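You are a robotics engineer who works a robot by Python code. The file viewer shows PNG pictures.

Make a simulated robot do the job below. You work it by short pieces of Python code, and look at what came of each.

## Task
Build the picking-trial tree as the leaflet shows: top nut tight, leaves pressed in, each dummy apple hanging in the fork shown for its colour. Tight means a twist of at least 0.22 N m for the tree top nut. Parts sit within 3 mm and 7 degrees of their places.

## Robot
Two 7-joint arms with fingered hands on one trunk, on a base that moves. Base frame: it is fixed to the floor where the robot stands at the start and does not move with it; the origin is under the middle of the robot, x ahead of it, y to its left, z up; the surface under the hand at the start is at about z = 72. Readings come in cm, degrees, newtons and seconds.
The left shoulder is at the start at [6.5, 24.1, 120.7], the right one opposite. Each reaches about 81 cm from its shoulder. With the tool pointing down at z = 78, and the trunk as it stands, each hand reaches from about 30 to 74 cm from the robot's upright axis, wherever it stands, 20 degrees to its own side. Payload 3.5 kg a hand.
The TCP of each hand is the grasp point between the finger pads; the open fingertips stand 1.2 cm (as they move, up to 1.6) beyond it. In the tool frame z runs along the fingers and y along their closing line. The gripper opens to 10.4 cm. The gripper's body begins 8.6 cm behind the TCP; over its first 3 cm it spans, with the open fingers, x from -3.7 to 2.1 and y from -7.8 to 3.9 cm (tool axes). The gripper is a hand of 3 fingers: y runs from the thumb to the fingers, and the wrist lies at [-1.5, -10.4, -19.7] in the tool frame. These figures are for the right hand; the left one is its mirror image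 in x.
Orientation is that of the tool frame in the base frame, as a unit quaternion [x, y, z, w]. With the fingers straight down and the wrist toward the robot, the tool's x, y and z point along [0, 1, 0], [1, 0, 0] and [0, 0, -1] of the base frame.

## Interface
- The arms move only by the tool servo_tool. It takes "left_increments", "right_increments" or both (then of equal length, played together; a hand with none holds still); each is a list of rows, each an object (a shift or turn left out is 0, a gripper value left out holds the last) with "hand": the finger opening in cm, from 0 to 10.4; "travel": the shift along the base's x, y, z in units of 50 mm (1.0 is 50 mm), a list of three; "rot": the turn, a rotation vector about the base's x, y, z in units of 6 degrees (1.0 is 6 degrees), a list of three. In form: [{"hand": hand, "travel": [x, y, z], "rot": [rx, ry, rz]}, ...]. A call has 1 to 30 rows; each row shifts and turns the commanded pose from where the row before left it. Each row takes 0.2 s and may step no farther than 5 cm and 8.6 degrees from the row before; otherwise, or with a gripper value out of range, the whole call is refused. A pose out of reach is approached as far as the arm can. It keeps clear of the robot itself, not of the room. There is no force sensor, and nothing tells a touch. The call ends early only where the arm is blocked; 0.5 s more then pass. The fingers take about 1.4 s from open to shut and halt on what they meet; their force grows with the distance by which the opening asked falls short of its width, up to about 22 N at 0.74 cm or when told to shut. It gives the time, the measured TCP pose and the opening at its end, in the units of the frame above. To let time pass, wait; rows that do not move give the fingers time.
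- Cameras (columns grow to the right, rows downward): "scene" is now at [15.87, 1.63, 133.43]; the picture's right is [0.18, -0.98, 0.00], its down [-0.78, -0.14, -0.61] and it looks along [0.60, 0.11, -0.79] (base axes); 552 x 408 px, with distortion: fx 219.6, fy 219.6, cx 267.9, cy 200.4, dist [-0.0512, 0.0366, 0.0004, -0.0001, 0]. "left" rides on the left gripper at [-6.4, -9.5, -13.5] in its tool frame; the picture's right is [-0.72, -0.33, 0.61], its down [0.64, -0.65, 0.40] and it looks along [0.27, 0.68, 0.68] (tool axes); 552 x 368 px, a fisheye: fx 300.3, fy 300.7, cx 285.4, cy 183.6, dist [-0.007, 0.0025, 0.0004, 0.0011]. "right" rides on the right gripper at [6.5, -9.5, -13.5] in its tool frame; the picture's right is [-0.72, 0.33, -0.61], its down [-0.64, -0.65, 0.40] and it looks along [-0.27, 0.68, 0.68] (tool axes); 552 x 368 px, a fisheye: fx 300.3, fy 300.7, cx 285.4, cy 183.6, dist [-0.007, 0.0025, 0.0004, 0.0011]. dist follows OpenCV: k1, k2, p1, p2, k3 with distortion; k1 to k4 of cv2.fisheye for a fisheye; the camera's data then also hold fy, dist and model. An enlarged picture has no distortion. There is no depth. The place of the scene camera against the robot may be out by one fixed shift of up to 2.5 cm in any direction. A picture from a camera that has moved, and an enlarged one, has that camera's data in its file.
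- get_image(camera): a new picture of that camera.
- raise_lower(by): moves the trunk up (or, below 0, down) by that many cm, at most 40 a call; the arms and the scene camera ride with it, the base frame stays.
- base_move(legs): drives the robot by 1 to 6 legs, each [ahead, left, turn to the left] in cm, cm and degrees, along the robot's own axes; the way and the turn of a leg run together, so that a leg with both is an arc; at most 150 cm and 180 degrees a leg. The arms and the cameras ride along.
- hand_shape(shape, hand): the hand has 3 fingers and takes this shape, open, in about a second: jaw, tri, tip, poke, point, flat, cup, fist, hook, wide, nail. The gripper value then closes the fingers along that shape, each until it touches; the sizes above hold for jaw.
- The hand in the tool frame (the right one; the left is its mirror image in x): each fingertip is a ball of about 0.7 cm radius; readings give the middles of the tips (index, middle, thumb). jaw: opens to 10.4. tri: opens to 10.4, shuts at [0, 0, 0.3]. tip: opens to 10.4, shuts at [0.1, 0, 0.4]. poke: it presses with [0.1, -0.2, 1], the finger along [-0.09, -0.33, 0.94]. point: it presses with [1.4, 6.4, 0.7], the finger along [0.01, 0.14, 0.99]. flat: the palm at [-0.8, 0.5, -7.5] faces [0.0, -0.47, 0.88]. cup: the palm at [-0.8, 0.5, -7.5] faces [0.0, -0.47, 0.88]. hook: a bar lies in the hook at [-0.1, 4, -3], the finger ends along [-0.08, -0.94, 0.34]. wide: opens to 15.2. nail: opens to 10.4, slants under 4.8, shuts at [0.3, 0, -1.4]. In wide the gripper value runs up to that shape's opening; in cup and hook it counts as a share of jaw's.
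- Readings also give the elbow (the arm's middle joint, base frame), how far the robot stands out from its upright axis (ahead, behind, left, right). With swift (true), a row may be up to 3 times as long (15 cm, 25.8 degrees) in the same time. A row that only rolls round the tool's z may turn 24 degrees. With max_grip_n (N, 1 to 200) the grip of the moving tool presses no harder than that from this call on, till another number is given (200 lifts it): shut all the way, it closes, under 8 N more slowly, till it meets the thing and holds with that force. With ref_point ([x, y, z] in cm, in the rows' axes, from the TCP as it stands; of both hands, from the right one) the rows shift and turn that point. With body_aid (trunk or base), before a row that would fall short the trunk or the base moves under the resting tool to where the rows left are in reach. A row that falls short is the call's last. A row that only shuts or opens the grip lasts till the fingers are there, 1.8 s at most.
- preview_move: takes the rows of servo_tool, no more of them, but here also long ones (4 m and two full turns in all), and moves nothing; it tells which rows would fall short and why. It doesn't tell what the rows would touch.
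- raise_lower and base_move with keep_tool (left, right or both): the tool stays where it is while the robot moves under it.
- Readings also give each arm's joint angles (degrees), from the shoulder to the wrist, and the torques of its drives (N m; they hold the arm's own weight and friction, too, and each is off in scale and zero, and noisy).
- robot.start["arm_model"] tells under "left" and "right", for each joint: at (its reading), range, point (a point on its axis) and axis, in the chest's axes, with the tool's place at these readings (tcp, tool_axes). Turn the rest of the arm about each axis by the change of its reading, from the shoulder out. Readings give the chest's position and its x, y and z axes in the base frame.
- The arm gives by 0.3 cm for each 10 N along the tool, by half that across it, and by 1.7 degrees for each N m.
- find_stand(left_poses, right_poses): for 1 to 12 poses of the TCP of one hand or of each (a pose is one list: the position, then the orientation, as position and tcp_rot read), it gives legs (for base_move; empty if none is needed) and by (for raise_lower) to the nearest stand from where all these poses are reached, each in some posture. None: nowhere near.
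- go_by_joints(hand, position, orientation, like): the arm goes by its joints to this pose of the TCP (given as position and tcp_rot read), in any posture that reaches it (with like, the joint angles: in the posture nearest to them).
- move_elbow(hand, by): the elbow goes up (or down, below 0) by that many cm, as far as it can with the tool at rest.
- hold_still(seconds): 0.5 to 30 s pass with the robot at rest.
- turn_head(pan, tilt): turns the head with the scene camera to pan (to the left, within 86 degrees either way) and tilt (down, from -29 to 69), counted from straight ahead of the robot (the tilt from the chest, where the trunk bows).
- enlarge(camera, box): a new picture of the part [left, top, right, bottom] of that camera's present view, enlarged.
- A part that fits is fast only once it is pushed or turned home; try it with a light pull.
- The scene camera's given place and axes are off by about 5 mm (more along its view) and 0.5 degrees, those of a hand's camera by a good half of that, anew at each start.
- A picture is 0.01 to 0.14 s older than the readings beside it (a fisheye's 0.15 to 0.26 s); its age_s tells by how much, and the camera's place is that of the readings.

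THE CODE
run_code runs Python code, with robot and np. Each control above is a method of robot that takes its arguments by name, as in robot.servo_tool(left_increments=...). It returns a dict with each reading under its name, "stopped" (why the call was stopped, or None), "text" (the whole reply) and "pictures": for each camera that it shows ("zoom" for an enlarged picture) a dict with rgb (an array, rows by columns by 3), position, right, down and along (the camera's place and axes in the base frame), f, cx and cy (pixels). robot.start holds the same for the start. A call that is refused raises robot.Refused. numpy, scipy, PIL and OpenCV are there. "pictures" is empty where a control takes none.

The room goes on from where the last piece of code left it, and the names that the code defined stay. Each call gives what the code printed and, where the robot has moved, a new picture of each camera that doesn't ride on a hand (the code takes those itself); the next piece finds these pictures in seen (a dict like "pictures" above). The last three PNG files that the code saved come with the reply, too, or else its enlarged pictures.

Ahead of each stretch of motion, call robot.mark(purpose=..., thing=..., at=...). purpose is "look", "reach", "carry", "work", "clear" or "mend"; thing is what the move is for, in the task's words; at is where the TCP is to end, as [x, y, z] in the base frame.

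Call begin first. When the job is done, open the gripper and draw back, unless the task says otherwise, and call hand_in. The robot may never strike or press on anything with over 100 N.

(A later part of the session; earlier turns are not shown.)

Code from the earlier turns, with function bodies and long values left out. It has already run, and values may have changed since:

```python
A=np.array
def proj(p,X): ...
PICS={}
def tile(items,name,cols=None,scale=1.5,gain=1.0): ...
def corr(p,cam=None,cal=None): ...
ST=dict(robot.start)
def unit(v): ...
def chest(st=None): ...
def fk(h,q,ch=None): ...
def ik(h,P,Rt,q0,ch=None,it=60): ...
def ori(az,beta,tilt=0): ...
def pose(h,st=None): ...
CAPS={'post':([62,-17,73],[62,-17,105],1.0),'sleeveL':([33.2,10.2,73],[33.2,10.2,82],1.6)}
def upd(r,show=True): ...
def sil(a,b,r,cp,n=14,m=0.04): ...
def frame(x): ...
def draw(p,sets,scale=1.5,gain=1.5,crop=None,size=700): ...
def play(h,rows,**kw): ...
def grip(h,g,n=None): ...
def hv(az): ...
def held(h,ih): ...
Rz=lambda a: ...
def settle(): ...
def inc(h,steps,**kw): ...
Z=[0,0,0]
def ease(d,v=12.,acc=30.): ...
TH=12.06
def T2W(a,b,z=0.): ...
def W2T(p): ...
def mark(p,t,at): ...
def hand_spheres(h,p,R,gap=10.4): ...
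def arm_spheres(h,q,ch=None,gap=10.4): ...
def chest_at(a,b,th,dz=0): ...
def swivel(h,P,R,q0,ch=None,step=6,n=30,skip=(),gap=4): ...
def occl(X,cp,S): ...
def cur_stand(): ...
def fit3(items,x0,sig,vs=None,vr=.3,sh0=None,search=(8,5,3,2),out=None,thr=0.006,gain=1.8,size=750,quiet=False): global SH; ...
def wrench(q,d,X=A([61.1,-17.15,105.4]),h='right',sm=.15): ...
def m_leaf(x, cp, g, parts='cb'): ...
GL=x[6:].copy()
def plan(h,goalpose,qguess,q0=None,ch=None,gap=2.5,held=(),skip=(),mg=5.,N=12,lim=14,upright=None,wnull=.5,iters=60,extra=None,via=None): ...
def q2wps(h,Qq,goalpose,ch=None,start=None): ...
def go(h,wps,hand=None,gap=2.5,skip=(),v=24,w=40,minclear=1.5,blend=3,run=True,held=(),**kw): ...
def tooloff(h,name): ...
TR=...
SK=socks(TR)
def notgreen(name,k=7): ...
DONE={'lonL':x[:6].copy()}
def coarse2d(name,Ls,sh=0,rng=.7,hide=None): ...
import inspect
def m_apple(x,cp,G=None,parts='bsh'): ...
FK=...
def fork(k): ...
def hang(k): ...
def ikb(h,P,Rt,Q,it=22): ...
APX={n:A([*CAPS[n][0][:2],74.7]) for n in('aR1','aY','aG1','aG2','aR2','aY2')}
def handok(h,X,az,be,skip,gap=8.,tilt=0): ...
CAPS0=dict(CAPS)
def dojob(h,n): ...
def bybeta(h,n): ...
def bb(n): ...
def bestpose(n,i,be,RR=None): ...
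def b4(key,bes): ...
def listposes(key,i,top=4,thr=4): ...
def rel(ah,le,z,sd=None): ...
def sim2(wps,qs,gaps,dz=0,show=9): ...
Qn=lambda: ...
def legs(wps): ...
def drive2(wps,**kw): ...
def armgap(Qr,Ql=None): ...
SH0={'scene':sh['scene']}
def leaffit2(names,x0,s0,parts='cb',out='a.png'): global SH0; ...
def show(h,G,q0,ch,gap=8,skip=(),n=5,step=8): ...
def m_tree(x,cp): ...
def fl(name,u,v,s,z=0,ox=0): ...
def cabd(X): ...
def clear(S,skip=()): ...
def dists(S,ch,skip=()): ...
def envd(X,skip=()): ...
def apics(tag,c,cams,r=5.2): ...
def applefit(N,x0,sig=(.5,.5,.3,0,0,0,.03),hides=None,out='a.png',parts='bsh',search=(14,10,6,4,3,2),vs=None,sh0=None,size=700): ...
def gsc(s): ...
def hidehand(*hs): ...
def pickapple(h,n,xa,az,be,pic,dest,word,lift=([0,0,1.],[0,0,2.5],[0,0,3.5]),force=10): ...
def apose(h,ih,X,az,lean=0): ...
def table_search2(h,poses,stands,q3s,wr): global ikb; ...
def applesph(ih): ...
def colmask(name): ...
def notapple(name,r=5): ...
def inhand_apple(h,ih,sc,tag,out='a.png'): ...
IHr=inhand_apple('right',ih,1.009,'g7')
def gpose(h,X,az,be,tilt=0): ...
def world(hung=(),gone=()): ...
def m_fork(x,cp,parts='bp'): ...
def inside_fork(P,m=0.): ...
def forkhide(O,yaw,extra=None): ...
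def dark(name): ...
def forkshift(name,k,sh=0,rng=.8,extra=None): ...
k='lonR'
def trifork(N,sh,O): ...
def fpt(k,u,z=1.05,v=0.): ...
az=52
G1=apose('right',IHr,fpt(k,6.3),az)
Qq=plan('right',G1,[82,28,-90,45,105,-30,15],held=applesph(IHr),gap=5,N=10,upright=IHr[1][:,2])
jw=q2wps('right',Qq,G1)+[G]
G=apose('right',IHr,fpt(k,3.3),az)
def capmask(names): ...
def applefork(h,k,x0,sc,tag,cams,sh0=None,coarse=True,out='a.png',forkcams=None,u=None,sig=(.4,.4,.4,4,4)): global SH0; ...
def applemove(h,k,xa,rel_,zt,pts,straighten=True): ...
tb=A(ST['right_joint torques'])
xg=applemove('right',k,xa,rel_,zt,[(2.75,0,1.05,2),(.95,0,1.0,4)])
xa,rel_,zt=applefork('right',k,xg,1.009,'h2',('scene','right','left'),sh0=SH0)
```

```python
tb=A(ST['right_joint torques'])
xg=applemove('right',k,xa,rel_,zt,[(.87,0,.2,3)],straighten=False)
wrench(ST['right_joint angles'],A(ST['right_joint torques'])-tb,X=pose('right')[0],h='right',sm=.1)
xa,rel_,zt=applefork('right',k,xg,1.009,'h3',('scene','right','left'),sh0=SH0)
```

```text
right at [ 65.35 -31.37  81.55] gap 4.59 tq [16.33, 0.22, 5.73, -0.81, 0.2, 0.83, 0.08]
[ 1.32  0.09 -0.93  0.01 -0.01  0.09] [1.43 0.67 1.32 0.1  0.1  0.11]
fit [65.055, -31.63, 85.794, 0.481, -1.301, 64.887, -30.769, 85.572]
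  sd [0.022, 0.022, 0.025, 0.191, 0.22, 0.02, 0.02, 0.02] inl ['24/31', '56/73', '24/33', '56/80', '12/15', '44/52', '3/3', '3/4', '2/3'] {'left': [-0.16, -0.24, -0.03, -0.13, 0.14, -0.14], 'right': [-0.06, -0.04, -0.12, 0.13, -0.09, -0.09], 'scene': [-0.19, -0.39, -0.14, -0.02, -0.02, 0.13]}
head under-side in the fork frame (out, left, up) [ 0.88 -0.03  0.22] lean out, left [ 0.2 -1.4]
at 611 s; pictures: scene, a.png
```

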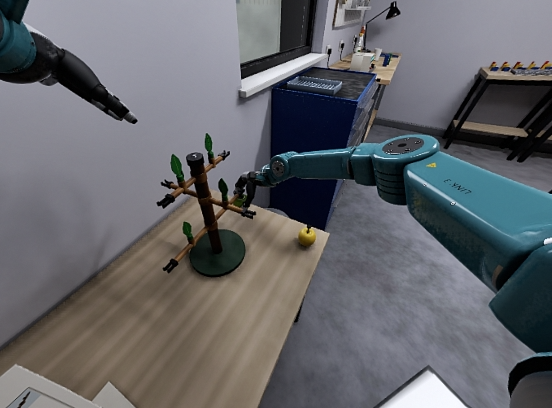

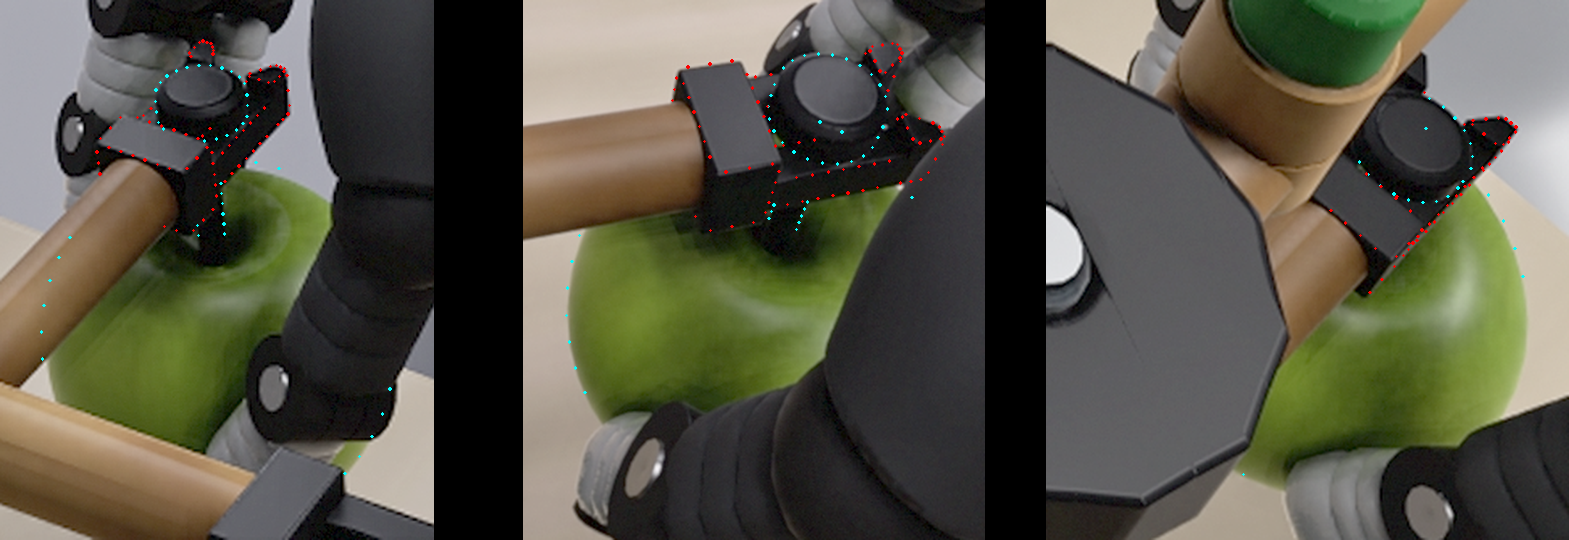

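```python
def release(h,k,word,then=(),back=7.,gap=7.4,run=True):
    p,R=pose(h); W=[(p-R[:,2]*back,R)]+list(then); mark('clear',word,W[-1][0])
    go(h,W,gap=gap,run=False)
    if not run: return
    play(h,[dict(hand=5.4,travel=[0,0,0]),dict(hand=6.3,travel=[0,0,0]),dict(hand=gap,travel=[0,0,0]),dict(travel=[0,0,0])])
    print(ST[h+'_finger_gap']); go(h,W,gap=gap,minclear=.6,v=18)
    CAPS0['A'+k]=CAPS['A'+k]=(hang(k)-[0,0,4.7],hang(k)-[0,0,4.69],2.85); settle()
GP=(T2W(40,-43,91),ori(TH+70,36))
release('right',k,'green dummy apple',[GP])
xa,rel_,zt=applefork('right',k,[*hang(k),0,0,0],1.009,'h4',('scene','right','left'),sh0=SH0); HUNG={k:(rel_,zt)}
```

```text
rows 9 err 0.02 margin 16 q [ 73.  64. -79.  76. 148. -50. -20.] {'brL': 1.7} every row is in reach
7.47
rows 9 err 0.01 margin 16 q [ 73.  63. -79.  76. 148. -50. -20.] {'brL': 1.7} every row is in reach
right at [ 40.04 -43.04  90.78] err [ 0.05 -0.03 -0.22] [ 0.3 -0.1 -0. ] gap 7.48 q [ 71.  63. -76.  75. 146. -50. -20.] t 615.5
fit [65.068, -31.627, 85.765, 0.073, -1.031, 64.885, -30.771, 85.572]
  sd [0.021, 0.02, 0.022, 0.227, 0.229, 0.02, 0.02, 0.02] inl ['24/30', '65/77', '18/23', '44/60', '14/15', '35/54', '5/8', '0/0', '5/6'] {'left': [-0.17, -0.18, 0.05, -0.01, 0.04, -0.03], 'right': [0.24, 0.05, -0.3, -0.02, 0.16, 0.03], 'scene': [-0.13, -0.44, -0.21, 0.04, -0.08, -0.04]}
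head under-side in the fork frame (out, left, up) [ 0.88 -0.01  0.19] lean out, left [-0.2 -1. ]
at 616 s; pictures: scene, a.png
```

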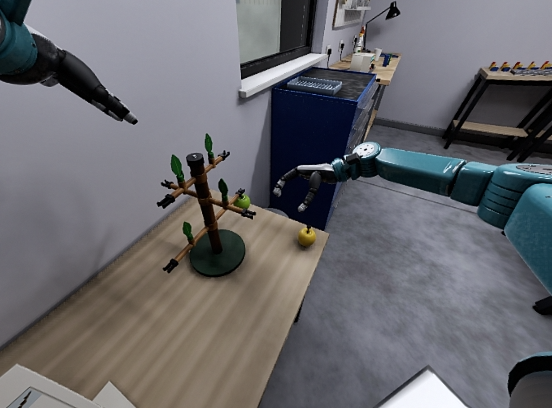

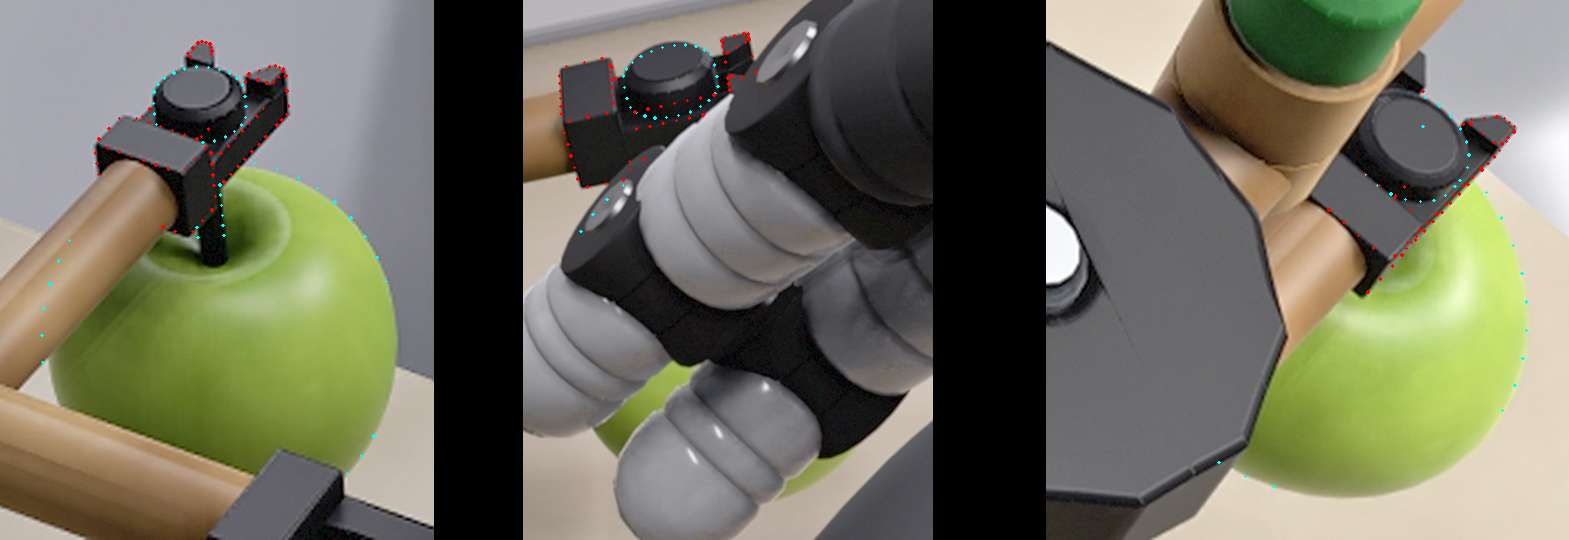

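```python
cs=cur_stand(); print(chest_at(*cs)[0],chest()[0])
def options(h,X,skip,azs,bes,q3s=(-130,-115,-100,-85,-70,-50,-30,-10,15),thr=4,wr=([70,-65,0],),gap=7.4,tilts=(0,)):
    L=[(az,be,ti) for be in bes for az in azs for ti in tilts if handok(h,X,az,be,skip,gap=gap,tilt=ti)>.9]
    S,QB=table_search2(h,[gpose(h,X,*l) for l in L],[tuple(cur_stand())],q3s,wr)
    for l,s_,q in zip(L,S[0],QB[0]):
        if s_>thr: print(l,round(handok(h,X,l[0],l[1],skip,gap=gap,tilt=l[2]),1),round(s_,1),q.round(0).astype(int).tolist())
print('pick'); options('left',APX['aR1'],('aR1','aR1h'),range(150,251,15),(55,65,75))
print('place'); options('left',hang('lonL')-[0,0,4.27],(),range(180,301,15),(55,65,75),thr=3)
```

```text
[ 15.47  11.44 116.06] [ 15.73  12.01 116.06]
pick
(195, 55, 0) 1.3 4.1 [57, 72, -85, 82, 145, -47, -57]
(180, 65, 0) 1.5 5.6 [72, 70, -100, 85, 140, -48, -65]
(195, 65, 0) 1.5 5.5 [81, 75, -115, 93, 147, -32, -61]
(210, 65, 0) 1.5 4.5 [79, 80, -115, 101, 144, -17, -48]
(150, 75, 0) 1.6 4.5 [86, 63, -115, 83, 137, -56, -86]
(165, 75, 0) 1.6 6.4 [85, 69, -115, 89, 137, -46, -76]
(180, 75, 0) 1.6 6.8 [84, 74, -115, 96, 135, -34, -64]
(195, 75, 0) 1.6 5.7 [95, 77, -130, 103, 132, -19, -50]
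(210, 75, 0) 1.6 4.0 [94, 80, -130, 110, 83, -9, 7]
place
(210, 55, 0) 1.4 5.4 [102, 35, -130, 98, 46, -3, 92]
(210, 65, 0) 1.0 4.3 [105, 32, -130, 102, 37, -16, 98]
(240, 75, 0) 1.2 3.1 [107, 21, -130, 112, 33, -56, 133]
(255, 75, 0) 1.4 4.9 [108, 15, -130, 111, 40, -66, 146]
(270, 75, 0) 1.6 4.9 [108, 8, -130, 108, 49, -74, 157]
(285, 75, 0) 1.7 4.8 [96, 10, -115, 102, 50, -92, 157]
at 616 s; pictures: none, as the robot has not moved
```

```python
print('pick'); options('left',APX['aR1'],('aR1','aR1h'),range(105,196,15),(82,90,98))
print('place'); options('left',hang('lonL')-[0,0,4.27],(),list(range(90,151,10))+[240,255,270],(82,90,98),thr=3)
```

```text
pick
(105, 82, 0) 1.7 4.3 [96, 50, -130, 78, 135, -69, -119]
(120, 82, 0) 1.7 4.3 [97, 54, -130, 81, 139, -63, -111]
(135, 82, 0) 1.7 5.1 [97, 60, -130, 85, 141, -54, -102]
(150, 82, 0) 1.7 6.6 [87, 68, -115, 90, 133, -49, -87]
(165, 82, 0) 1.7 7.3 [86, 73, -115, 96, 130, -38, -75]
(180, 82, 0) 1.7 5.9 [84, 77, -115, 103, 122, -27, -57]
(195, 82, 0) 1.7 5.0 [96, 79, -130, 109, 100, -14, -23]
(105, 90, 0) 1.8 5.0 [97, 55, -130, 83, 135, -64, -125]
(120, 90, 0) 1.8 5.7 [88, 63, -115, 87, 129, -60, -111]
(135, 90, 0) 1.8 7.1 [87, 68, -115, 92, 130, -51, -101]
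(150, 90, 0) 1.8 7.3 [86, 72, -115, 97, 128, -40, -88]
(165, 90, 0) 1.8 6.0 [85, 76, -115, 103, 121, -29, -71]
(180, 90, 0) 1.8 5.1 [96, 78, -130, 110, 103, -16, -42]
(105, 98, 0) 1.8 5.7 [77, 65, -100, 87, 122, -67, -124]
(120, 98, 0) 1.8 7.1 [87, 68, -115, 92, 130, -54, -118]
(135, 98, 0) 1.8 7.3 [86, 72, -115, 98, 129, -43, -106]
(150, 98, 0) 1.8 6.0 [85, 77, -115, 104, 123, -32, -90]
(165, 98, 0) 1.8 5.1 [96, 78, -130, 110, 111, -18, -66]
place
(90, 82, 0) 1.5 4.2 [87, -1, -100, 32, 124, -95, -110]
(100, 82, 0) 1.5 6.0 [93, 4, -115, 42, 141, -83, -104]
(110, 82, 0) 1.4 6.7 [94, 9, -115, 50, 142, -74, -95]
(120, 82, 0) 0.9 7.3 [95, 14, -115, 58, 142, -66, -86]
(240, 82, 0) 1.2 5.3 [109, 16, -130, 109, 41, -60, 127]
(255, 82, 0) 1.4 5.7 [109, 10, -130, 107, 49, -68, 139]
(270, 82, 0) 1.6 5.7 [109, 5, -130, 102, 59, -74, 149]
(90, 90, 0) 1.6 5.7 [89, 9, -100, 49, 125, -84, -109]
(100, 90, 0) 1.5 6.4 [95, 12, -115, 57, 141, -71, -105]
(110, 90, 0) 1.4 7.0 [96, 16, -115, 63, 140, -63, -96]
(120, 90, 0) 1.3 7.6 [97, 20, -115, 70, 138, -55, -86]
(240, 90, 0) 1.3 5.7 [110, 11, -130, 106, 48, -64, 122]
(255, 90, 0) 1.5 5.7 [110, 5, -130, 102, 58, -71, 132]
(270, 90, 0) 1.6 6.2 [98, 8, -115, 96, 56, -89, 133]
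(90, 98, 0) 1.6 6.8 [96, 14, -115, 60, 141, -70, -117]
(100, 98, 0) 1.5 7.4 [97, 18, -115, 67, 140, -61, -108]
(110, 98, 0) 1.4 8.0 [97, 22, -115, 74, 138, -53, -98]
(120, 98, 0) 1.3 8.4 [98, 25, -115, 80, 133, -45, -86]
(130, 98, 0) 1.1 8.3 [98, 28, -115, 86, 126, -37, -71]
(240, 98, 0) 1.1 5.7 [110, 5, -130, 102, 55, -69, 116]
(255, 98, 0) 1.6 6.2 [98, 8, -115, 95, 54, -87, 116]
(270, 98, 0) 1.6 5.2 [109, -4, -130, 88, 76, -79, 130]
at 616 s; pictures: none, as the robot has not moved
```

```python
n='aR1'; Gp=gpose('left',APX[n],138,90); G=(Gp[0]+[0,0,7.5],Gp[1]); mark('reach','red dummy apple',Gp[0])
def tab(h,Qq): print(np.c_[Qq,A([W2T(fk(h,q,chest())[0]) for q in Qq]),A([W2T(fk(h,q,chest())[2][3]) for q in Qq])].round(0).astype(int))
sw=swivel('left',*pose('left'),Qn()['left'],step=6,n=7)
for t in sw:
    if t[2][2]>124:
        Qq=plan('left',G,[90,72,-112,98,130,-52,-97],q0=t[0],gap=7.4,N=10,skip=(n,n+'h'),via=[[110,45,-105,95,95,-50,0]]); print(t[0].round(0),t[2][2].round(1),Qq[-1].round(0))
        if Qq[-1][2]<-108: break
tab('left',Qq)
```

```text
plan cost 8.0 t 0.7 min clear [7.1, 7.3, 9.0, 8.5, 8.8, 10.3, 10.5, 9.3, 8.2, 7.6, 6.1]
[118.  26. -83.  95.  68. -74. 105.] 124.9 [ 75.  76. -86. 103. 118. -62. -83.]
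plan cost 8.0 t 0.9 min clear [7.1, 7.3, 9.0, 8.6, 8.9, 10.4, 10.5, 9.3, 8.2, 7.6, 6.1]
[124.  27. -91.  95.  72. -69. 107.] 127.2 [ 81.  76. -94. 103. 120. -60. -84.]
plan cost 8.1 t 0.7 min clear [7.1, 7.3, 9.0, 8.7, 8.9, 10.4, 10.5, 9.4, 8.3, 7.6, 6.1]
[130.  26. -99.  95.  76. -63. 109.] 129.5 [  87.   76. -100.  103.  122.  -59.  -85.]
plan cost 8.1 t 0.6 min clear [7.1, 7.3, 9.0, 8.7, 9.0, 10.5, 10.5, 9.4, 8.3, 7.6, 6.1]
[ 135.   25. -106.   95.   81.  -58.  110.] 131.7 [  92.   76. -106.  103.  123.  -58.  -86.]
[[ 135   25 -106   95   81  -58  110   62  -22  117   59   21  132]
 [ 133   30 -107   97   86  -57   90   63  -19  113   60   23  130]
 [ 130   35 -107   99   91  -57   71   63  -15  110   61   25  128]
 [ 127   40 -107  101   96  -57   51   63  -11  106   62   27  126]
 [ 123   45 -107  102  100  -57   32   63   -8  103   63   29  124]
 [ 118   50 -107  103  105  -58   12   64   -4   99   63   31  122]
 [ 113   55 -106  104  108  -58   -7   64    0   96   63   34  120]
 [ 108   60 -106  104  112  -58  -27   64    3   92   63   36  117]
 [ 103   66 -106  104  116  -59  -46   64    7   89   62   39  116]
 [  97   71 -106  104  120  -58  -66   64   11   86   60   41  114]
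 [  92   76 -106  103  123  -58  -86   64   15   83   59   43  114]]
at 616 s; pictures: none, as the robot has not moved
```

```python
upd(robot.move_elbow(hand='left',by=12.5)); print(Qn()['left'])
Qq=plan('left',G,[90,74,-105,103,123,-58,-86],gap=7.4,N=10,skip=(n,n+'h'))
go('left',q2wps('left',Qq,G),hand=7.2,gap=7.4,skip=(n,),minclear=2.); settle()
N=apics('r1',APX[n]+[0,0,1.5],('left',)); xa=applefit(N,[*APX[n][:2],79.35,0,0,0,1],(.6,.6,.1,0,0,0,.03),hidehand('left'),search=(24,16,10,6,4,3,2)); print((xa[:2]-APX[n][:2]).round(2))
print({k_:v for k_,v in clear(arm_spheres('left',Qn()['left'],chest(),7.4)).items() if v<8}); q=go('left',[Gp],gap=7.4,skip=(n,),run=False)
```

```text
[ 132.5   25.9 -102.5   95.4   78.4  -60.9  109.7]
plan cost 8.1 t 0.7 min clear [7.0, 7.3, 9.0, 8.6, 9.0, 10.4, 10.4, 9.4, 8.3, 7.6, 6.1]
rows 19 err 0.01 margin 38 q [  90.   76. -104.  103.  122.  -58.  -85.] {'aR1h': 3.5} every row is in reach
left at [64.14 14.66 82.53] err [ 0.12  0.15 -0.07] [-0.2 -0.2 -0.2] gap 7.27 q [  89.   76. -103.  103.  122.  -58.  -86.] t 621.8
fit [59.868, 27.242, 79.434, 0.0, 0.0, 0.0, 0.997]
  sd [0.004, 0.035, 0.051, 0.003] inl ['70/82'] {'left': [-0.0, 0.0, -0.0, -0.0, 0.0, -0.0]}
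[ 0.15 -0.36]
{'wall': 7.2, 'aR1': 5.0, 'aY': 6.6, 'aYh': 5.8, 'aR1h': 3.6}
rows 5 err 0.01 margin 39 q [  80.   69. -106.   94.  125.  -50.  -95.] {'table': 1.8, 'aY': 3.4, 'aYh': 4.7, 'aR1h': 1.9} every row is in reach
at 622 s; pictures: scene, a.png
```

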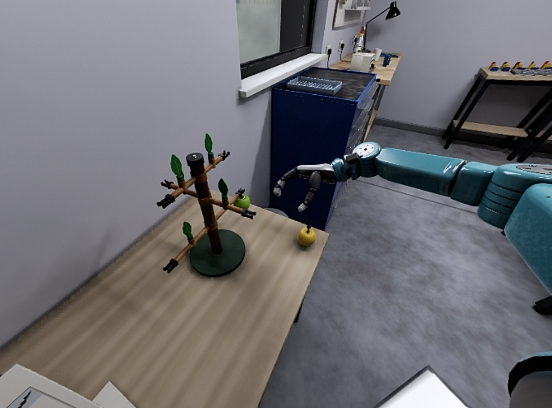

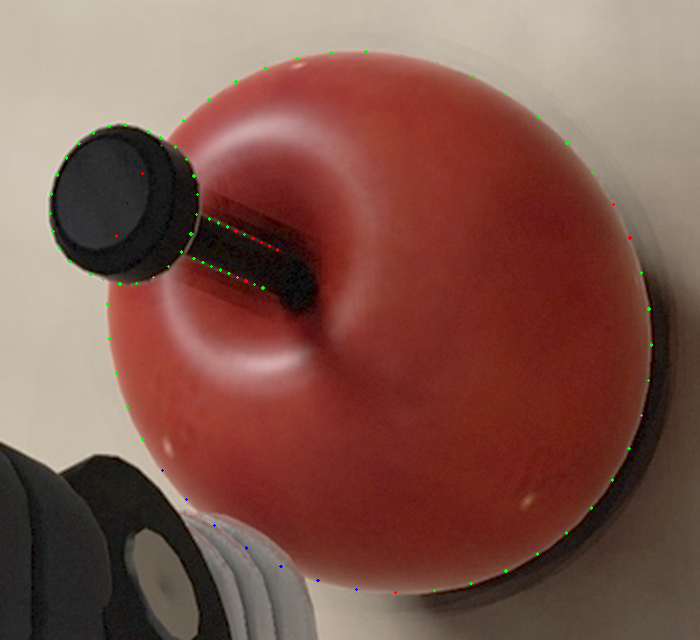

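```python
def pickapple(h,n,xa,pic,dest,word,lift=([0,0,1.],[0,0,2.5],[0,0,3.5]),force=14,zt=.38):
    s=1 if h=='right' else -1; C0=A([-.15*s,-.1,zt]); p,R=pose(h); ctr=xa[:3]+[0,0,gsc(xa[6])[2]]; tgt=ctr-R@C0; d=tgt-(p+tooloff(h,pic))/2
    inc(h,ease(d,12)); settle()
    N=apics(n+'p',ctr+[0,0,1.5],(h,)); xb=applefit(N,xa,(.3,.3,.1,0,0,0,.005),hidehand(h),out='b.png',search=(10,6,4,3,2))
    p,R=pose(h); c2=xb[:3]+[0,0,gsc(xb[6])[2]]; e=R.T@(c2-tooloff(h,N[0]))-C0; print('grasp error',e.round(2))
    if np.abs(e).max()>.8: raise RuntimeError('check')
    if np.abs(e).max()>.25: play(h,[dict(travel=[float(v) for v in R@e*.9/5],hand=6.4)]); e*=.1
    ih=(C0+e-R.T@[0,0,gsc(xb[6])[2]],R.T.copy())
    grip(h,0,force)
    for _ in range(3):
        if ST[h+'_finger_gap']<4.72*xb[6] : break
        g=ST[h+'_finger_gap']; upd(robot.hold_still(seconds=.5)); print('gap',ST[h+'_finger_gap'])
        if abs(g-ST[h+'_finger_gap'])<.08: break
    assert ST[h+'_finger_gap']<5.0
    for C_ in(CAPS,CAPS0): C_.pop(n,None); C_.pop(n+'h',None)
    mark('carry',word,dest); inc(h,[(Z,Z,1)]+[(l,Z,1) for l in lift]); settle()
    return inhand_apple(h,ih,xb[6],n+'q'),xb[6]
IHl,sA=pickapple('left',n,xa,N[0],hang('lonL')-[0,0,4.4],'red dummy apple'); print(ST['left_fingertips'])
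```

```text
left at [59.66 27.17 75.09] gap 7.27 tq [8.32, 3.07, 4.93, 1.28, 0.4, -0.04, 0.0]
fit [59.843, 27.403, 79.479, 0.0, 0.0, 0.0, 0.997]
  sd [0.005, 0.04, 0.037, 0.004] inl ['46/58'] {'left': [0.0, -0.0, -0.0, -0.0, -0.0, -0.0]}
grasp error [-0.05  0.11  0.06]
gap 4.85 [[-0.58, 3.02, 0.33], [1.16, 2.92, 0.46], [-0.05, -3.38, 0.3]] p [59.67 27.17 75.13]
gap 4.64
left at [59.87 27.15 82.4 ] gap 4.64 tq [7.85, 1.46, 5.56, 0.79, 0.71, -0.11, -0.02]
fit [59.911, 27.239, 86.657, -0.956, -0.597, 0.0, 0.997]
  sd [0.006, 0.053, 0.045, 0.231, 0.127, 0.003] inl ['41/48'] {'left': [-0.0, -0.0, -0.0, 0.0, -0.0, 0.0]}
in hand [ 0.08 -0.15 -4.25] tilt [-1.  -0.6] gap 4.58
[[-0.58, 3.02, 0.33], [1.04, 2.89, 0.42], [0.18, -3.35, 0.36]]
at 628 s; pictures: scene, b.png, a.png
```

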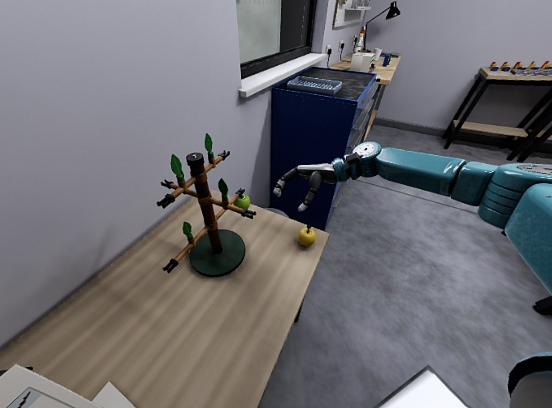

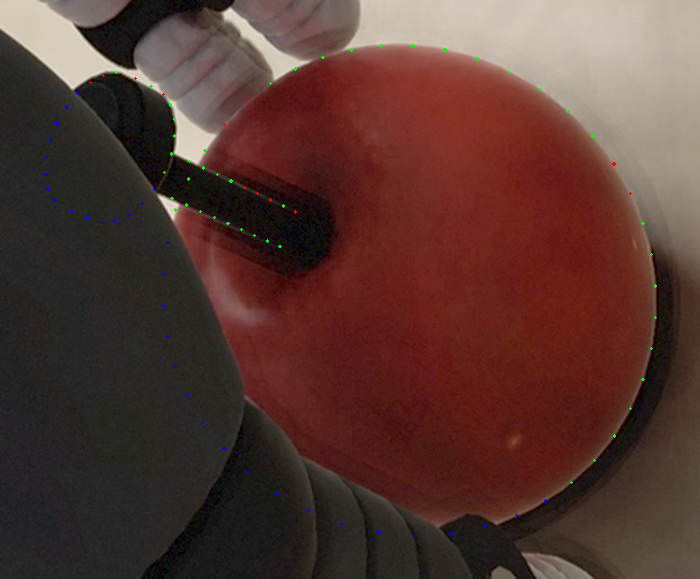

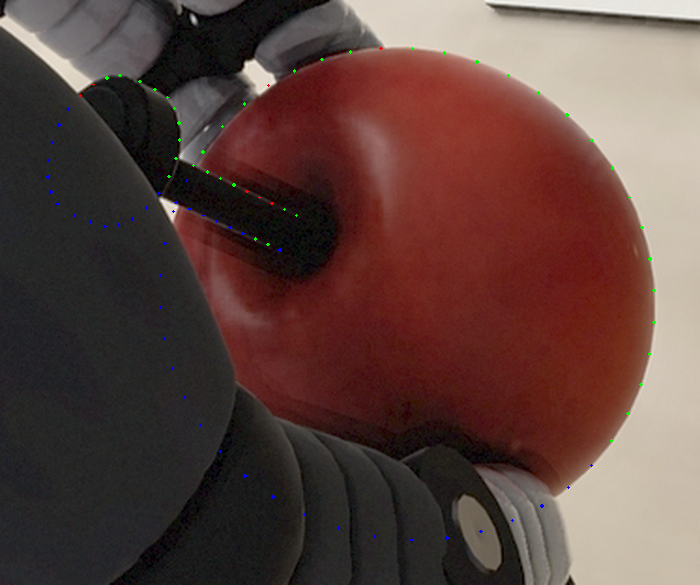

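```python
def carry(h,k,ih,az,qguess,via=None,N=8,run=True,lean=0,u1=6.3,**kw):
    G1=apose(h,ih,fpt(k,u1),az,lean); G=apose(h,ih,fpt(k,3.3),az,lean); own={'lon':'brL','mid':'brM','top':'brT'}[k[:3]]
    Qq=plan(h,G1,qguess,held=applesph(ih),gap=5,N=N,upright=ih[1][:,2],via=via,**kw); tab(h,Qq)
    jw=q2wps(h,Qq,G1); q=go(h,jw,gap=5,held=applesph(ih),run=False)
    for nm,X,g in(('in',fpt(k,.87),5),('release',hang(k),7.4)):
        q,e=ik(h,*apose(h,ih,X,az,lean),q); print(nm,q.round(0),round(e,2),{k_:v for k_,v in clear(arm_spheres(h,q,chest(),g)).items() if v<5})
    return jw+[G]
k='lonL'; jw=carry('left',k,IHl,107,[92,18,-108,62,135,-66,-95])
```

```text
plan cost 2.0 t 1.1 min clear [7.2, 7.4, 7.8, 7.0, 6.7, 7.3, 6.9, 4.2, 1.8]
[[  89   75 -102  102  122  -58  -85   64   14   83   59   43  113]
 [  89   69 -102  101  122  -61  -86   63   12   82   61   40  113]
 [  89   63 -102   99  121  -63  -87   62    9   82   62   38  112]
 [  90   57 -102   97  121  -65  -89   61    6   82   63   35  112]
 [  90   51 -102   94  121  -67  -89   60    4   82   64   32  112]
 [  90   46 -102   91  121  -68  -90   59    1   82   64   28  111]
 [  90   40 -101   88  122  -69  -90   58   -2   82   64   25  111]
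 [  90   34 -101   83  122  -69  -89   57   -5   82   64   22  111]
 [  90   28 -100   77  123  -68  -88   56   -9   82   63   19  110]]
rows 9 err 0.01 margin 42 q [  89.   28. -100.   77.  122.  -69.  -87.] {'brL': 1.8} every row is in reach
in [ 89.  16. -99.  61. 124. -72. -91.] 0.0 {'brL': 0.6, 'brT': 3.9, 'LlonL': 2.6}
release [ 88.  16. -99.  60. 124. -72. -91.] 0.01 {'brL': 1.4, 'brT': 4.2, 'LlonL': 2.7}
at 628 s; pictures: scene
```

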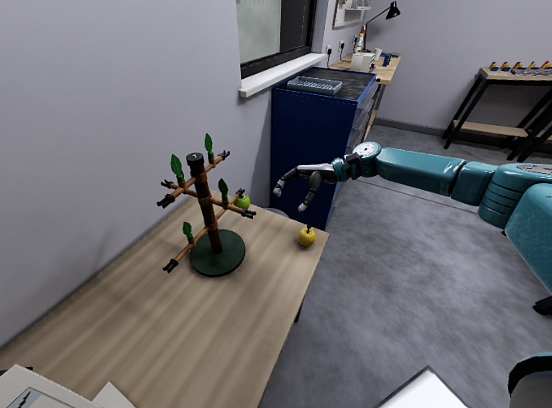

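```python
go('left',jw,gap=5,held=applesph(IHl),minclear=.1,v=20); settle()
SH0={'scene':A([-.15,-.4,-.15])}
xa,rel_,zt=applefork('left',k,held('left',IHl),sA,'i1',('scene','right','left'),sh0=SH0)
```

```text
rows 10 err 0.02 margin 41 q [ 89.  22. -99.  69. 123. -70. -89.] {'brL': 0.2} every row is in reach
left at [ 56.06 -11.6   82.19] err [-0.28 -0.01 -0.18] [0.2 0.  0. ] gap 4.61 q [  90.   22. -100.   70.  124.  -70.  -89.] t 630.5
Traceback (most recent call last):
  File "code326", line 3, in <module>
    xa,rel_,zt=applefork('left',k,held('left',IHl),sA,'i1',('scene','right','left'),sh0=SH0)
               ~~~~~~~~~^^^^^^^^^^^^^^^^^^^^^^^^^^^^^^^^^^^^^^^^^^^^^^^^^^^^^^^^^^^^^^^^^^^^
  File "code316", line 17, in applefork
    for m in N: cam=PICS[m]['cam']; sh[cam]=forkshift(m,k,sh.get(cam,np.zeros(3)),rng=.7,extra=byapple(x0,'hs'))
                                            ~~~~~~~~~^^^^^^^^^^^^^^^^^^^^^^^^^^^^^^^^^^^^^^^^^^^^^^^^^^^^^^^^^^^
  File "code313", line 34, in forkshift
    return coarse2d(name,Ls,sh,rng)
  File "code206", line 3, in coarse2d
    p=PICS[name]; c=corr(p); c['position']=c['position']+sh; U=[proj(c,l) for l in Ls]; T=np.vstack([np.gradient(u,axis=0) for u in U]); U=np.vstack(U); X=np.vstack(Ls)
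                                                                                          ~~~~~~~~~^^^^^^^^^^^^^^^^^^^^^^^^^^^^^^^^^^^^
ValueError: need at least one array to concatenate
at 631 s; pictures: scene, 1922_zoom.png, 1925_zoom.png, 1928_zoom.png
```

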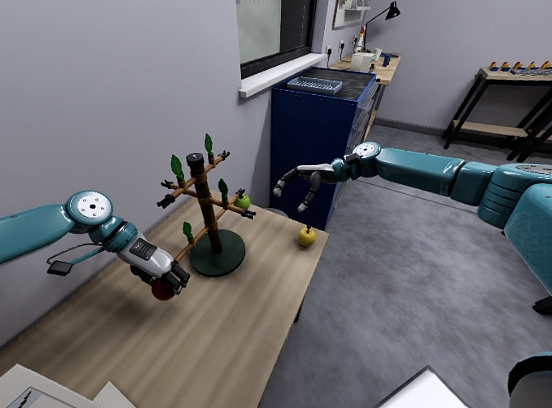

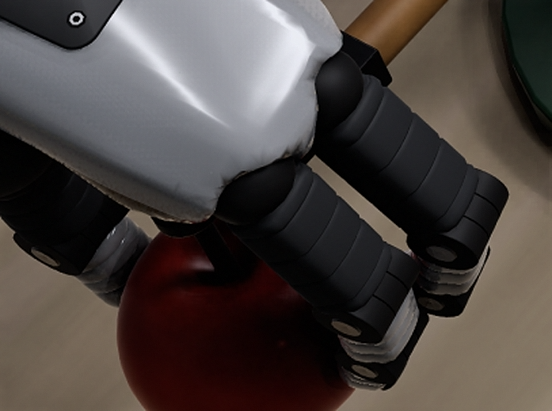

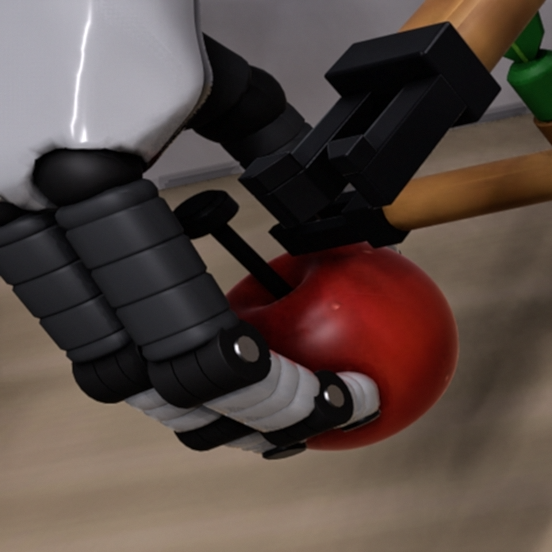

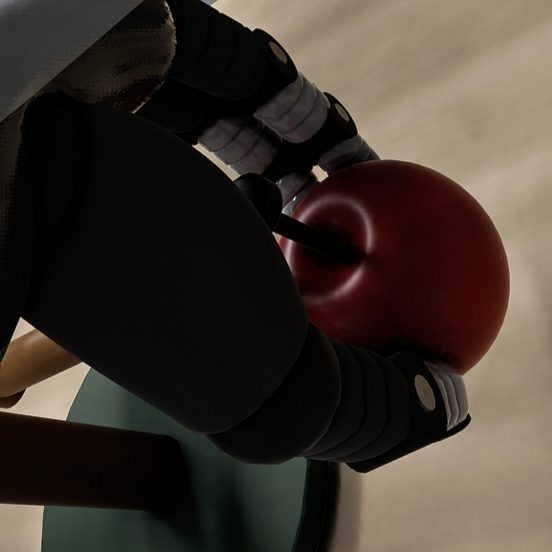

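```python
BR=.6
def tree_items(k,near=13.):
    """tree curves near fork k, as functions of the camera's place; each with its own self-hiding"""
    O,_=fork(k); it=[]
    for n in FK:
        On,yn=fork(n); sk=SK[n]; rs=np.hypot(*(sk[:2]-TR[:2])); c0=A([*TR[:2],On[2]])
        if np.linalg.norm(On-O)<near+8: it.append(('f'+n,lambda cp,On=On,yn=yn:m_fork([*On,yn],cp),On))
        if np.linalg.norm(sk-O)<near:
            it.append(('l'+n,lambda cp,n=n:m_leaf([*SK[n],0,0,DONE[n][5]],cp,GL,'cb'),sk+[0,0,3]))
            it.append(('b'+n,lambda cp,On=On,yn=yn,rs=rs,c0=c0:sil(c0+hv(yn)*(rs+1.1),On-hv(yn)*1.1,BR,cp,8)+sil(c0+hv(yn)*2.3,c0+hv(yn)*(rs-1.1),BR,cp,5),On-hv(yn)*3))
    return it
def tree_occ(but):
    S=[]
    def cap(a,b,r): n=max(2,int(np.linalg.norm(a-b)/(r*.7))); S.append(np.c_[np.linspace(a,b,n),np.full(n,r)])
    c=A([*TR[:2],0]); cap(c+[0,0,74],c+[0,0,105],1.75)
    for n in FK:
        On,yn=fork(n)
        if but!='f'+n and not(but=='b'+n): cap(On-hv(yn)*.3,On+hv(yn)*1.8,.95)
        if but not in('b'+n,'f'+n,'l'+n): cap(A([*TR[:2],On[2]]),On-hv(yn)*.8,.65)
        if but!='l'+n: cap(SK[n]+[0,0,2.6],SK[n]+[0,0,4.8],1.35); cap(SK[n]-[0,0,1.8],SK[n]+[0,0,.8],.8)
        if 'A'+n in CAPS and but!='A'+n: cap(*CAPS['A'+n])
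    return np.vstack(S)
def appletree(h,k,x0,sc,tag,cams,sh0=None,out='a.png',sig=(.4,.4,.4,4,4),coarse=True,rw=9.,rng=.7):
    global SH0
    O,yf=fork(k); x0=A(x0,float); G=gsc(sc); hh=hidehand('right','left'); sh=dict(sh0 or {})
    N=apics(tag,(x0[:3]-[0,0,2.2])*.75+O*.25,cams,r=5.6); W=apics(tag+'w',O-hv(yf)*3.5+[0,0,1.5],cams,r=rw); TI=tree_items(k)
    def aS(x,parts='hsb'):
        c,R=frame([*x[:5],0]); return A([[*(c+R[:,2]*.27),.74]]*('h' in parts)+[[*(c-R[:,2]*z),.24] for z in np.arange(.2,2.4,.25)]*('s' in parts)+[[*(c+R[:,2]*G[2]),2.7]]*('b' in parts)).reshape(-1,4)
    def vis(m,x):
        """visible tree points, as short curves"""
        c=corr(PICS[m]); cp=c['position']; H,Wd=PICS[m]['rgb'].shape[:2]; out=[]; lv=notgreen(m)
        for nm,fn,_ in TI:
            S=np.vstack([tree_occ(nm),aS(x)]); ex=lambda U,X,cp:hh(U,X,cp)|occl(X,cp,S); hid=forkhide(*fork(nm[1:]),ex) if nm[0]=='f' else ex
            for l in fn(cp):
                U=proj(c,l); ok=~hid(U,l,cp)&(U[:,0]>8)&(U[:,0]<Wd-8)&(U[:,1]>8)&(U[:,1]<H-8)
                for seg_ in np.split(np.arange(len(l)),np.nonzero(np.diff(ok))[0]+1):
                    if ok[seg_[0]] and len(seg_)>1: out.append(l[seg_])
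        return out
    V={m:vis(m,x0) for m in N+W}; x=x0[:5].copy(); St=tree_occ('f'+k if False else 'none'); St=np.vstack([s for s in [tree_occ('f'+k)]])
    other=lambda U,X,cp:hh(U,X,cp)|occl(X,cp,St); ha=forkhide(O,yf,other)
    if coarse:
        for m in W: cam=PICS[m]['cam']; sh[cam]=coarse2d(m,V[m],sh.get(cam,np.zeros(3)),rng)
        Mx=np.eye(3)*.05; b=Mx@x[:3]
        for m in N:
            cam=PICS[m]['cam']; c=corr(PICS[m]); cp=c['position']; Ls=[]
            for l in m_apple([*x,0],cp,G,'bsh'):
                ok=~ha(None,l,cp); Ls+=[l[s_] for s_ in np.split(np.arange(len(l)),np.nonzero(np.diff(ok))[0]+1) if ok[s_[0]] and len(s_)>1]
            if sum(map(len,Ls))<10: continue
            s2=coarse2d(m,Ls,sh[cam],rng); d=unit(x[:3]-cp-s2); P=np.eye(3)-np.outer(d,d); Mx=Mx+P; b=b+P@(cp+sh[cam])
        x[:3]=np.linalg.solve(Mx,b)
    for it in range(2):
        its=[]; Sh=aS(x,'h')
        for m in N:
            its+=[(m,lambda x,cp:m_apple([*x,0],cp,G,'sh'),ha),(m,lambda x,cp:m_apple([*x,0],cp,G,'b'),lambda U,X,cp,m=m:ha(U,X,cp)|occl(X,cp,Sh)|notapple(m)(U,X,cp)|(np.arange(len(U))%2==1))]
        its+=[(m,lambda x,cp,m=m:V[m],None) for m in N+W if V[m]]
        x=fit3(its,x,sig,vs={'scene':.2,'right':.2,'left':.2},vr=.15,sh0=sh,search=(6,4,3) if it==0 else (3,2),quiet=it==0); sh={k_:v.copy() for k_,v in SH.items()}
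    SH0=sh; ims=[]
    for m in N+W:
        c=corr(PICS[m]); c['position']=c['position']+sh[c['cam']]; cp=c['position']; Xa=np.vstack(m_apple([*x,0],cp,G)); Ua=proj(c,Xa); Uf=proj(c,np.vstack(V[m])) if V[m] else np.zeros((0,2))
        H,Wd=PICS[m]['rgb'].shape[:2]; ims.append(draw(PICS[m],[(Ua[~ha(Ua,Xa,cp)],'cyan'),(Uf,'red')],1.5,1.8,crop=A([[10,10],[Wd-10,H-10]]),size=540))
    tile(ims,out,cols=len(N)); rel_=(x[:3]-O)@Rz(yf); zt=frame([*x,0])[1][:,2]@Rz(yf)
    print('head under-side in the fork frame (out, left, up)',rel_.round(2),'lean out, left',np.degrees(zt[:2]).round(1)); return A([*x,0]),rel_,zt
xa,rel_,zt=appletree('left',k,held('left',IHl),sA,'i1',('scene','right','left'),sh0=SH0)
```

```text
Traceback (most recent call last):
  File "code327", line 63, in <module>
    xa,rel_,zt=appletree('left',k,held('left',IHl),sA,'i1',('scene','right','left'),sh0=SH0)
               ~~~~~~~~~^^^^^^^^^^^^^^^^^^^^^^^^^^^^^^^^^^^^^^^^^^^^^^^^^^^^^^^^^^^^^^^^^^^^
  File "code327", line 42, in appletree
    for m in W: cam=PICS[m]['cam']; sh[cam]=coarse2d(m,V[m],sh.get(cam,np.zeros(3)),rng)
                                            ~~~~~~~~^^^^^^^^^^^^^^^^^^^^^^^^^^^^^^^^^^^^
  File "code206", line 3, in coarse2d
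    p=PICS[name]; c=corr(p); c['position']=c['position']+sh; U=[proj(c,l) for l in Ls]; T=np.vstack([np.gradient(u,axis=0) for u in U]); U=np.vstack(U); X=np.vstack(Ls)
                                                                                          ~~~~~~~~~^^^^^^^^^^^^^^^^^^^^^^^^^^^^^^^^^^^^
ValueError: need at least one array to concatenate
at 631 s; pictures: 1941_zoom.png, 1944_zoom.png, 1947_zoom.png
```

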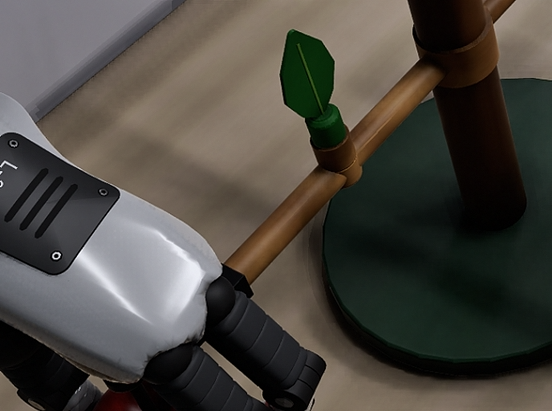

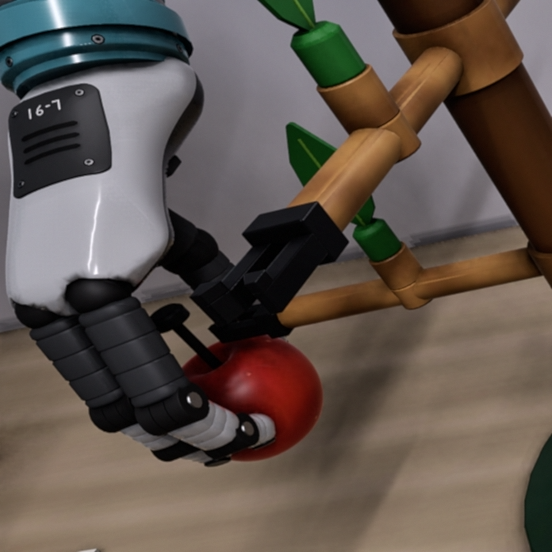

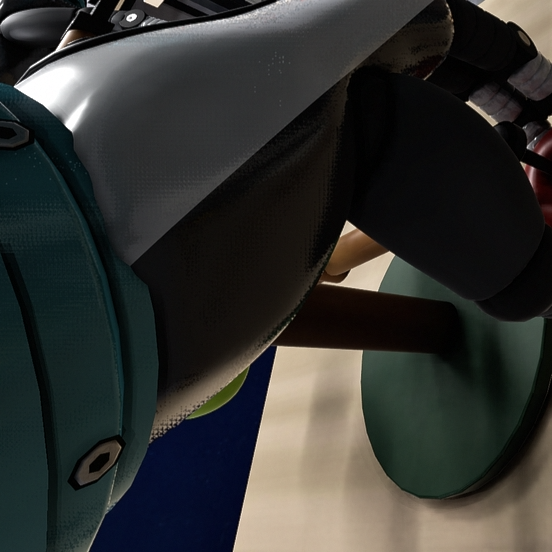

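```python
src=inspect.getsource(appletree).replace("for m in W: cam=PICS[m]['cam']; sh[cam]=coarse2d(m,V[m],sh.get(cam,np.zeros(3)),rng)","for m in W: cam=PICS[m]['cam']; sh[cam]=coarse2d(m,V[m],sh.get(cam,np.zeros(3)),rng) if sum(map(len,V[m]))>15 else np.zeros(3)").replace("if sum(map(len,Ls))<10: continue","if sum(map(len,Ls))<10 or sum(map(len,V[cam[0]+tag+'w']))<=15: continue")
SRC_appletree=src; exec(src)
xa,rel_,zt=appletree('left',k,held('left',IHl),sA,'i1',('scene','right','left'),sh0=SH0)
```

```text
fit [57.416, 0.72, 86.392, 1.183, 0.542]
  sd [0.026, 0.026, 0.027, 0.229, 0.216] inl ['24/28', '2/5', '0/0', '9/11', '17/28', '3/4', '0/2', '65/100', '60/84', '105/150'] {'left': [0.35, 0.28, 0.34, -0.0, 0.02, -0.0], 'right': [0.25, 0.46, -0.29, -0.12, 0.04, 0.08], 'scene': [0.07, -0.25, -0.34, -0.07, -0.03, -0.06]}
head under-side in the fork frame (out, left, up) [3.76 0.18 0.82] lean out, left [-1.3 -0.3]
at 631 s; pictures: a.png
```

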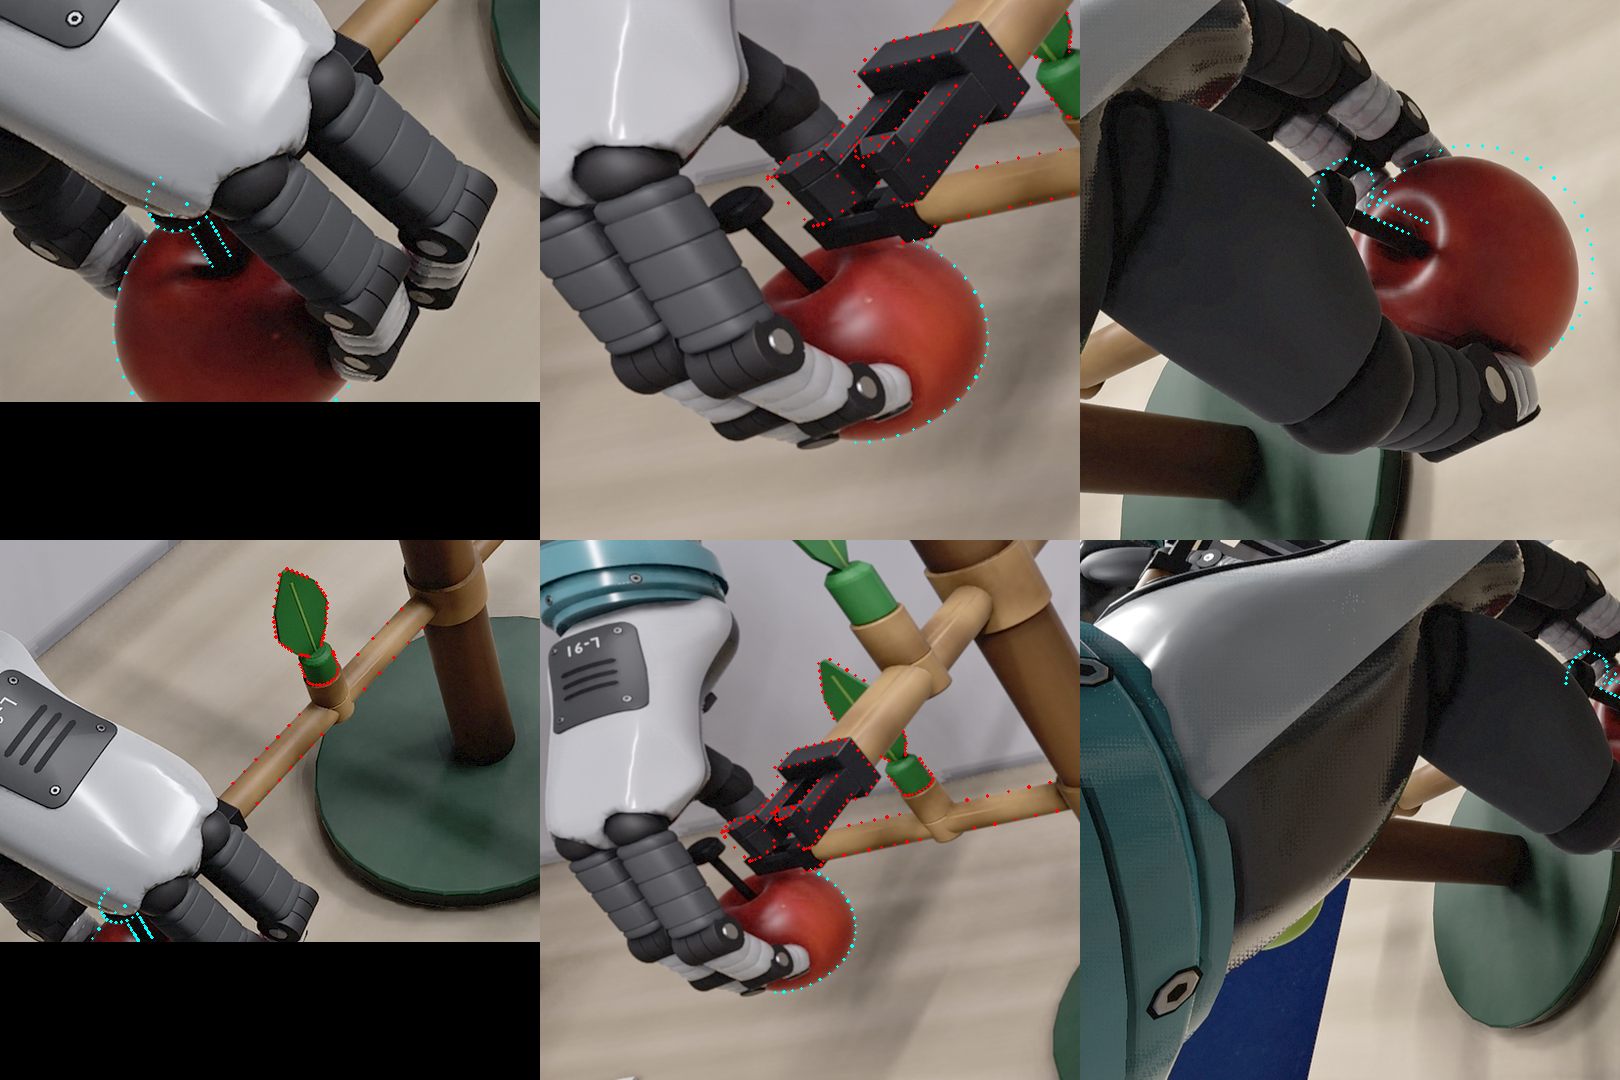

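```python
src=SRC_appletree.replace("def appletree(h,k,x0,sc,tag,cams,","def appletree(h,k,x0,sc,tag,cams,free=(),").replace("its+=[(m,lambda x,cp:m_apple([*x,0],cp,G,'sh'),ha),","its+=[(m,lambda x,cp:m_apple([*x,0],cp,G,'sh'),forkhide(O,yf) if PICS[m]['cam'] in free else ha),").replace("(Ua[~ha(Ua,Xa,cp)],'cyan')","(Ua[~(forkhide(O,yf) if c['cam'] in free else ha)(Ua,Xa,cp)],'cyan')").replace("size=540","size=540 if len(N)>2 else 620").replace("if np.linalg.norm(On-O)<near+8","if np.linalg.norm(On-O)<near+8")
SRC_appletree=src; exec(src)
_ti=tree_items
def tree_items(k,near=13.): return [t for t in _ti(k,near) if t[0][1:]==k or np.linalg.norm(t[2]-fork(k)[0])<11]
xa,rel_,zt=appletree('left',k,xa,sA,'i1',('scene','right'),free=('right',),sh0=SH0,coarse=False)
```

```text
fit [57.367, 0.747, 86.434, 1.266, -0.127]
  sd [0.025, 0.026, 0.023, 0.209, 0.184] inl ['26/29', '1/6', '31/38', '7/11', '0/2', '10/24', '60/84', '66/74'] {'right': [0.14, 0.28, -0.14, 0.13, 0.02, -0.02], 'scene': [-0.02, -0.21, -0.23, -0.03, -0.07, -0.06]}
head under-side in the fork frame (out, left, up) [3.8  0.22 0.86] lean out, left [-1.2  0.4]
at 631 s; pictures: a.png
```

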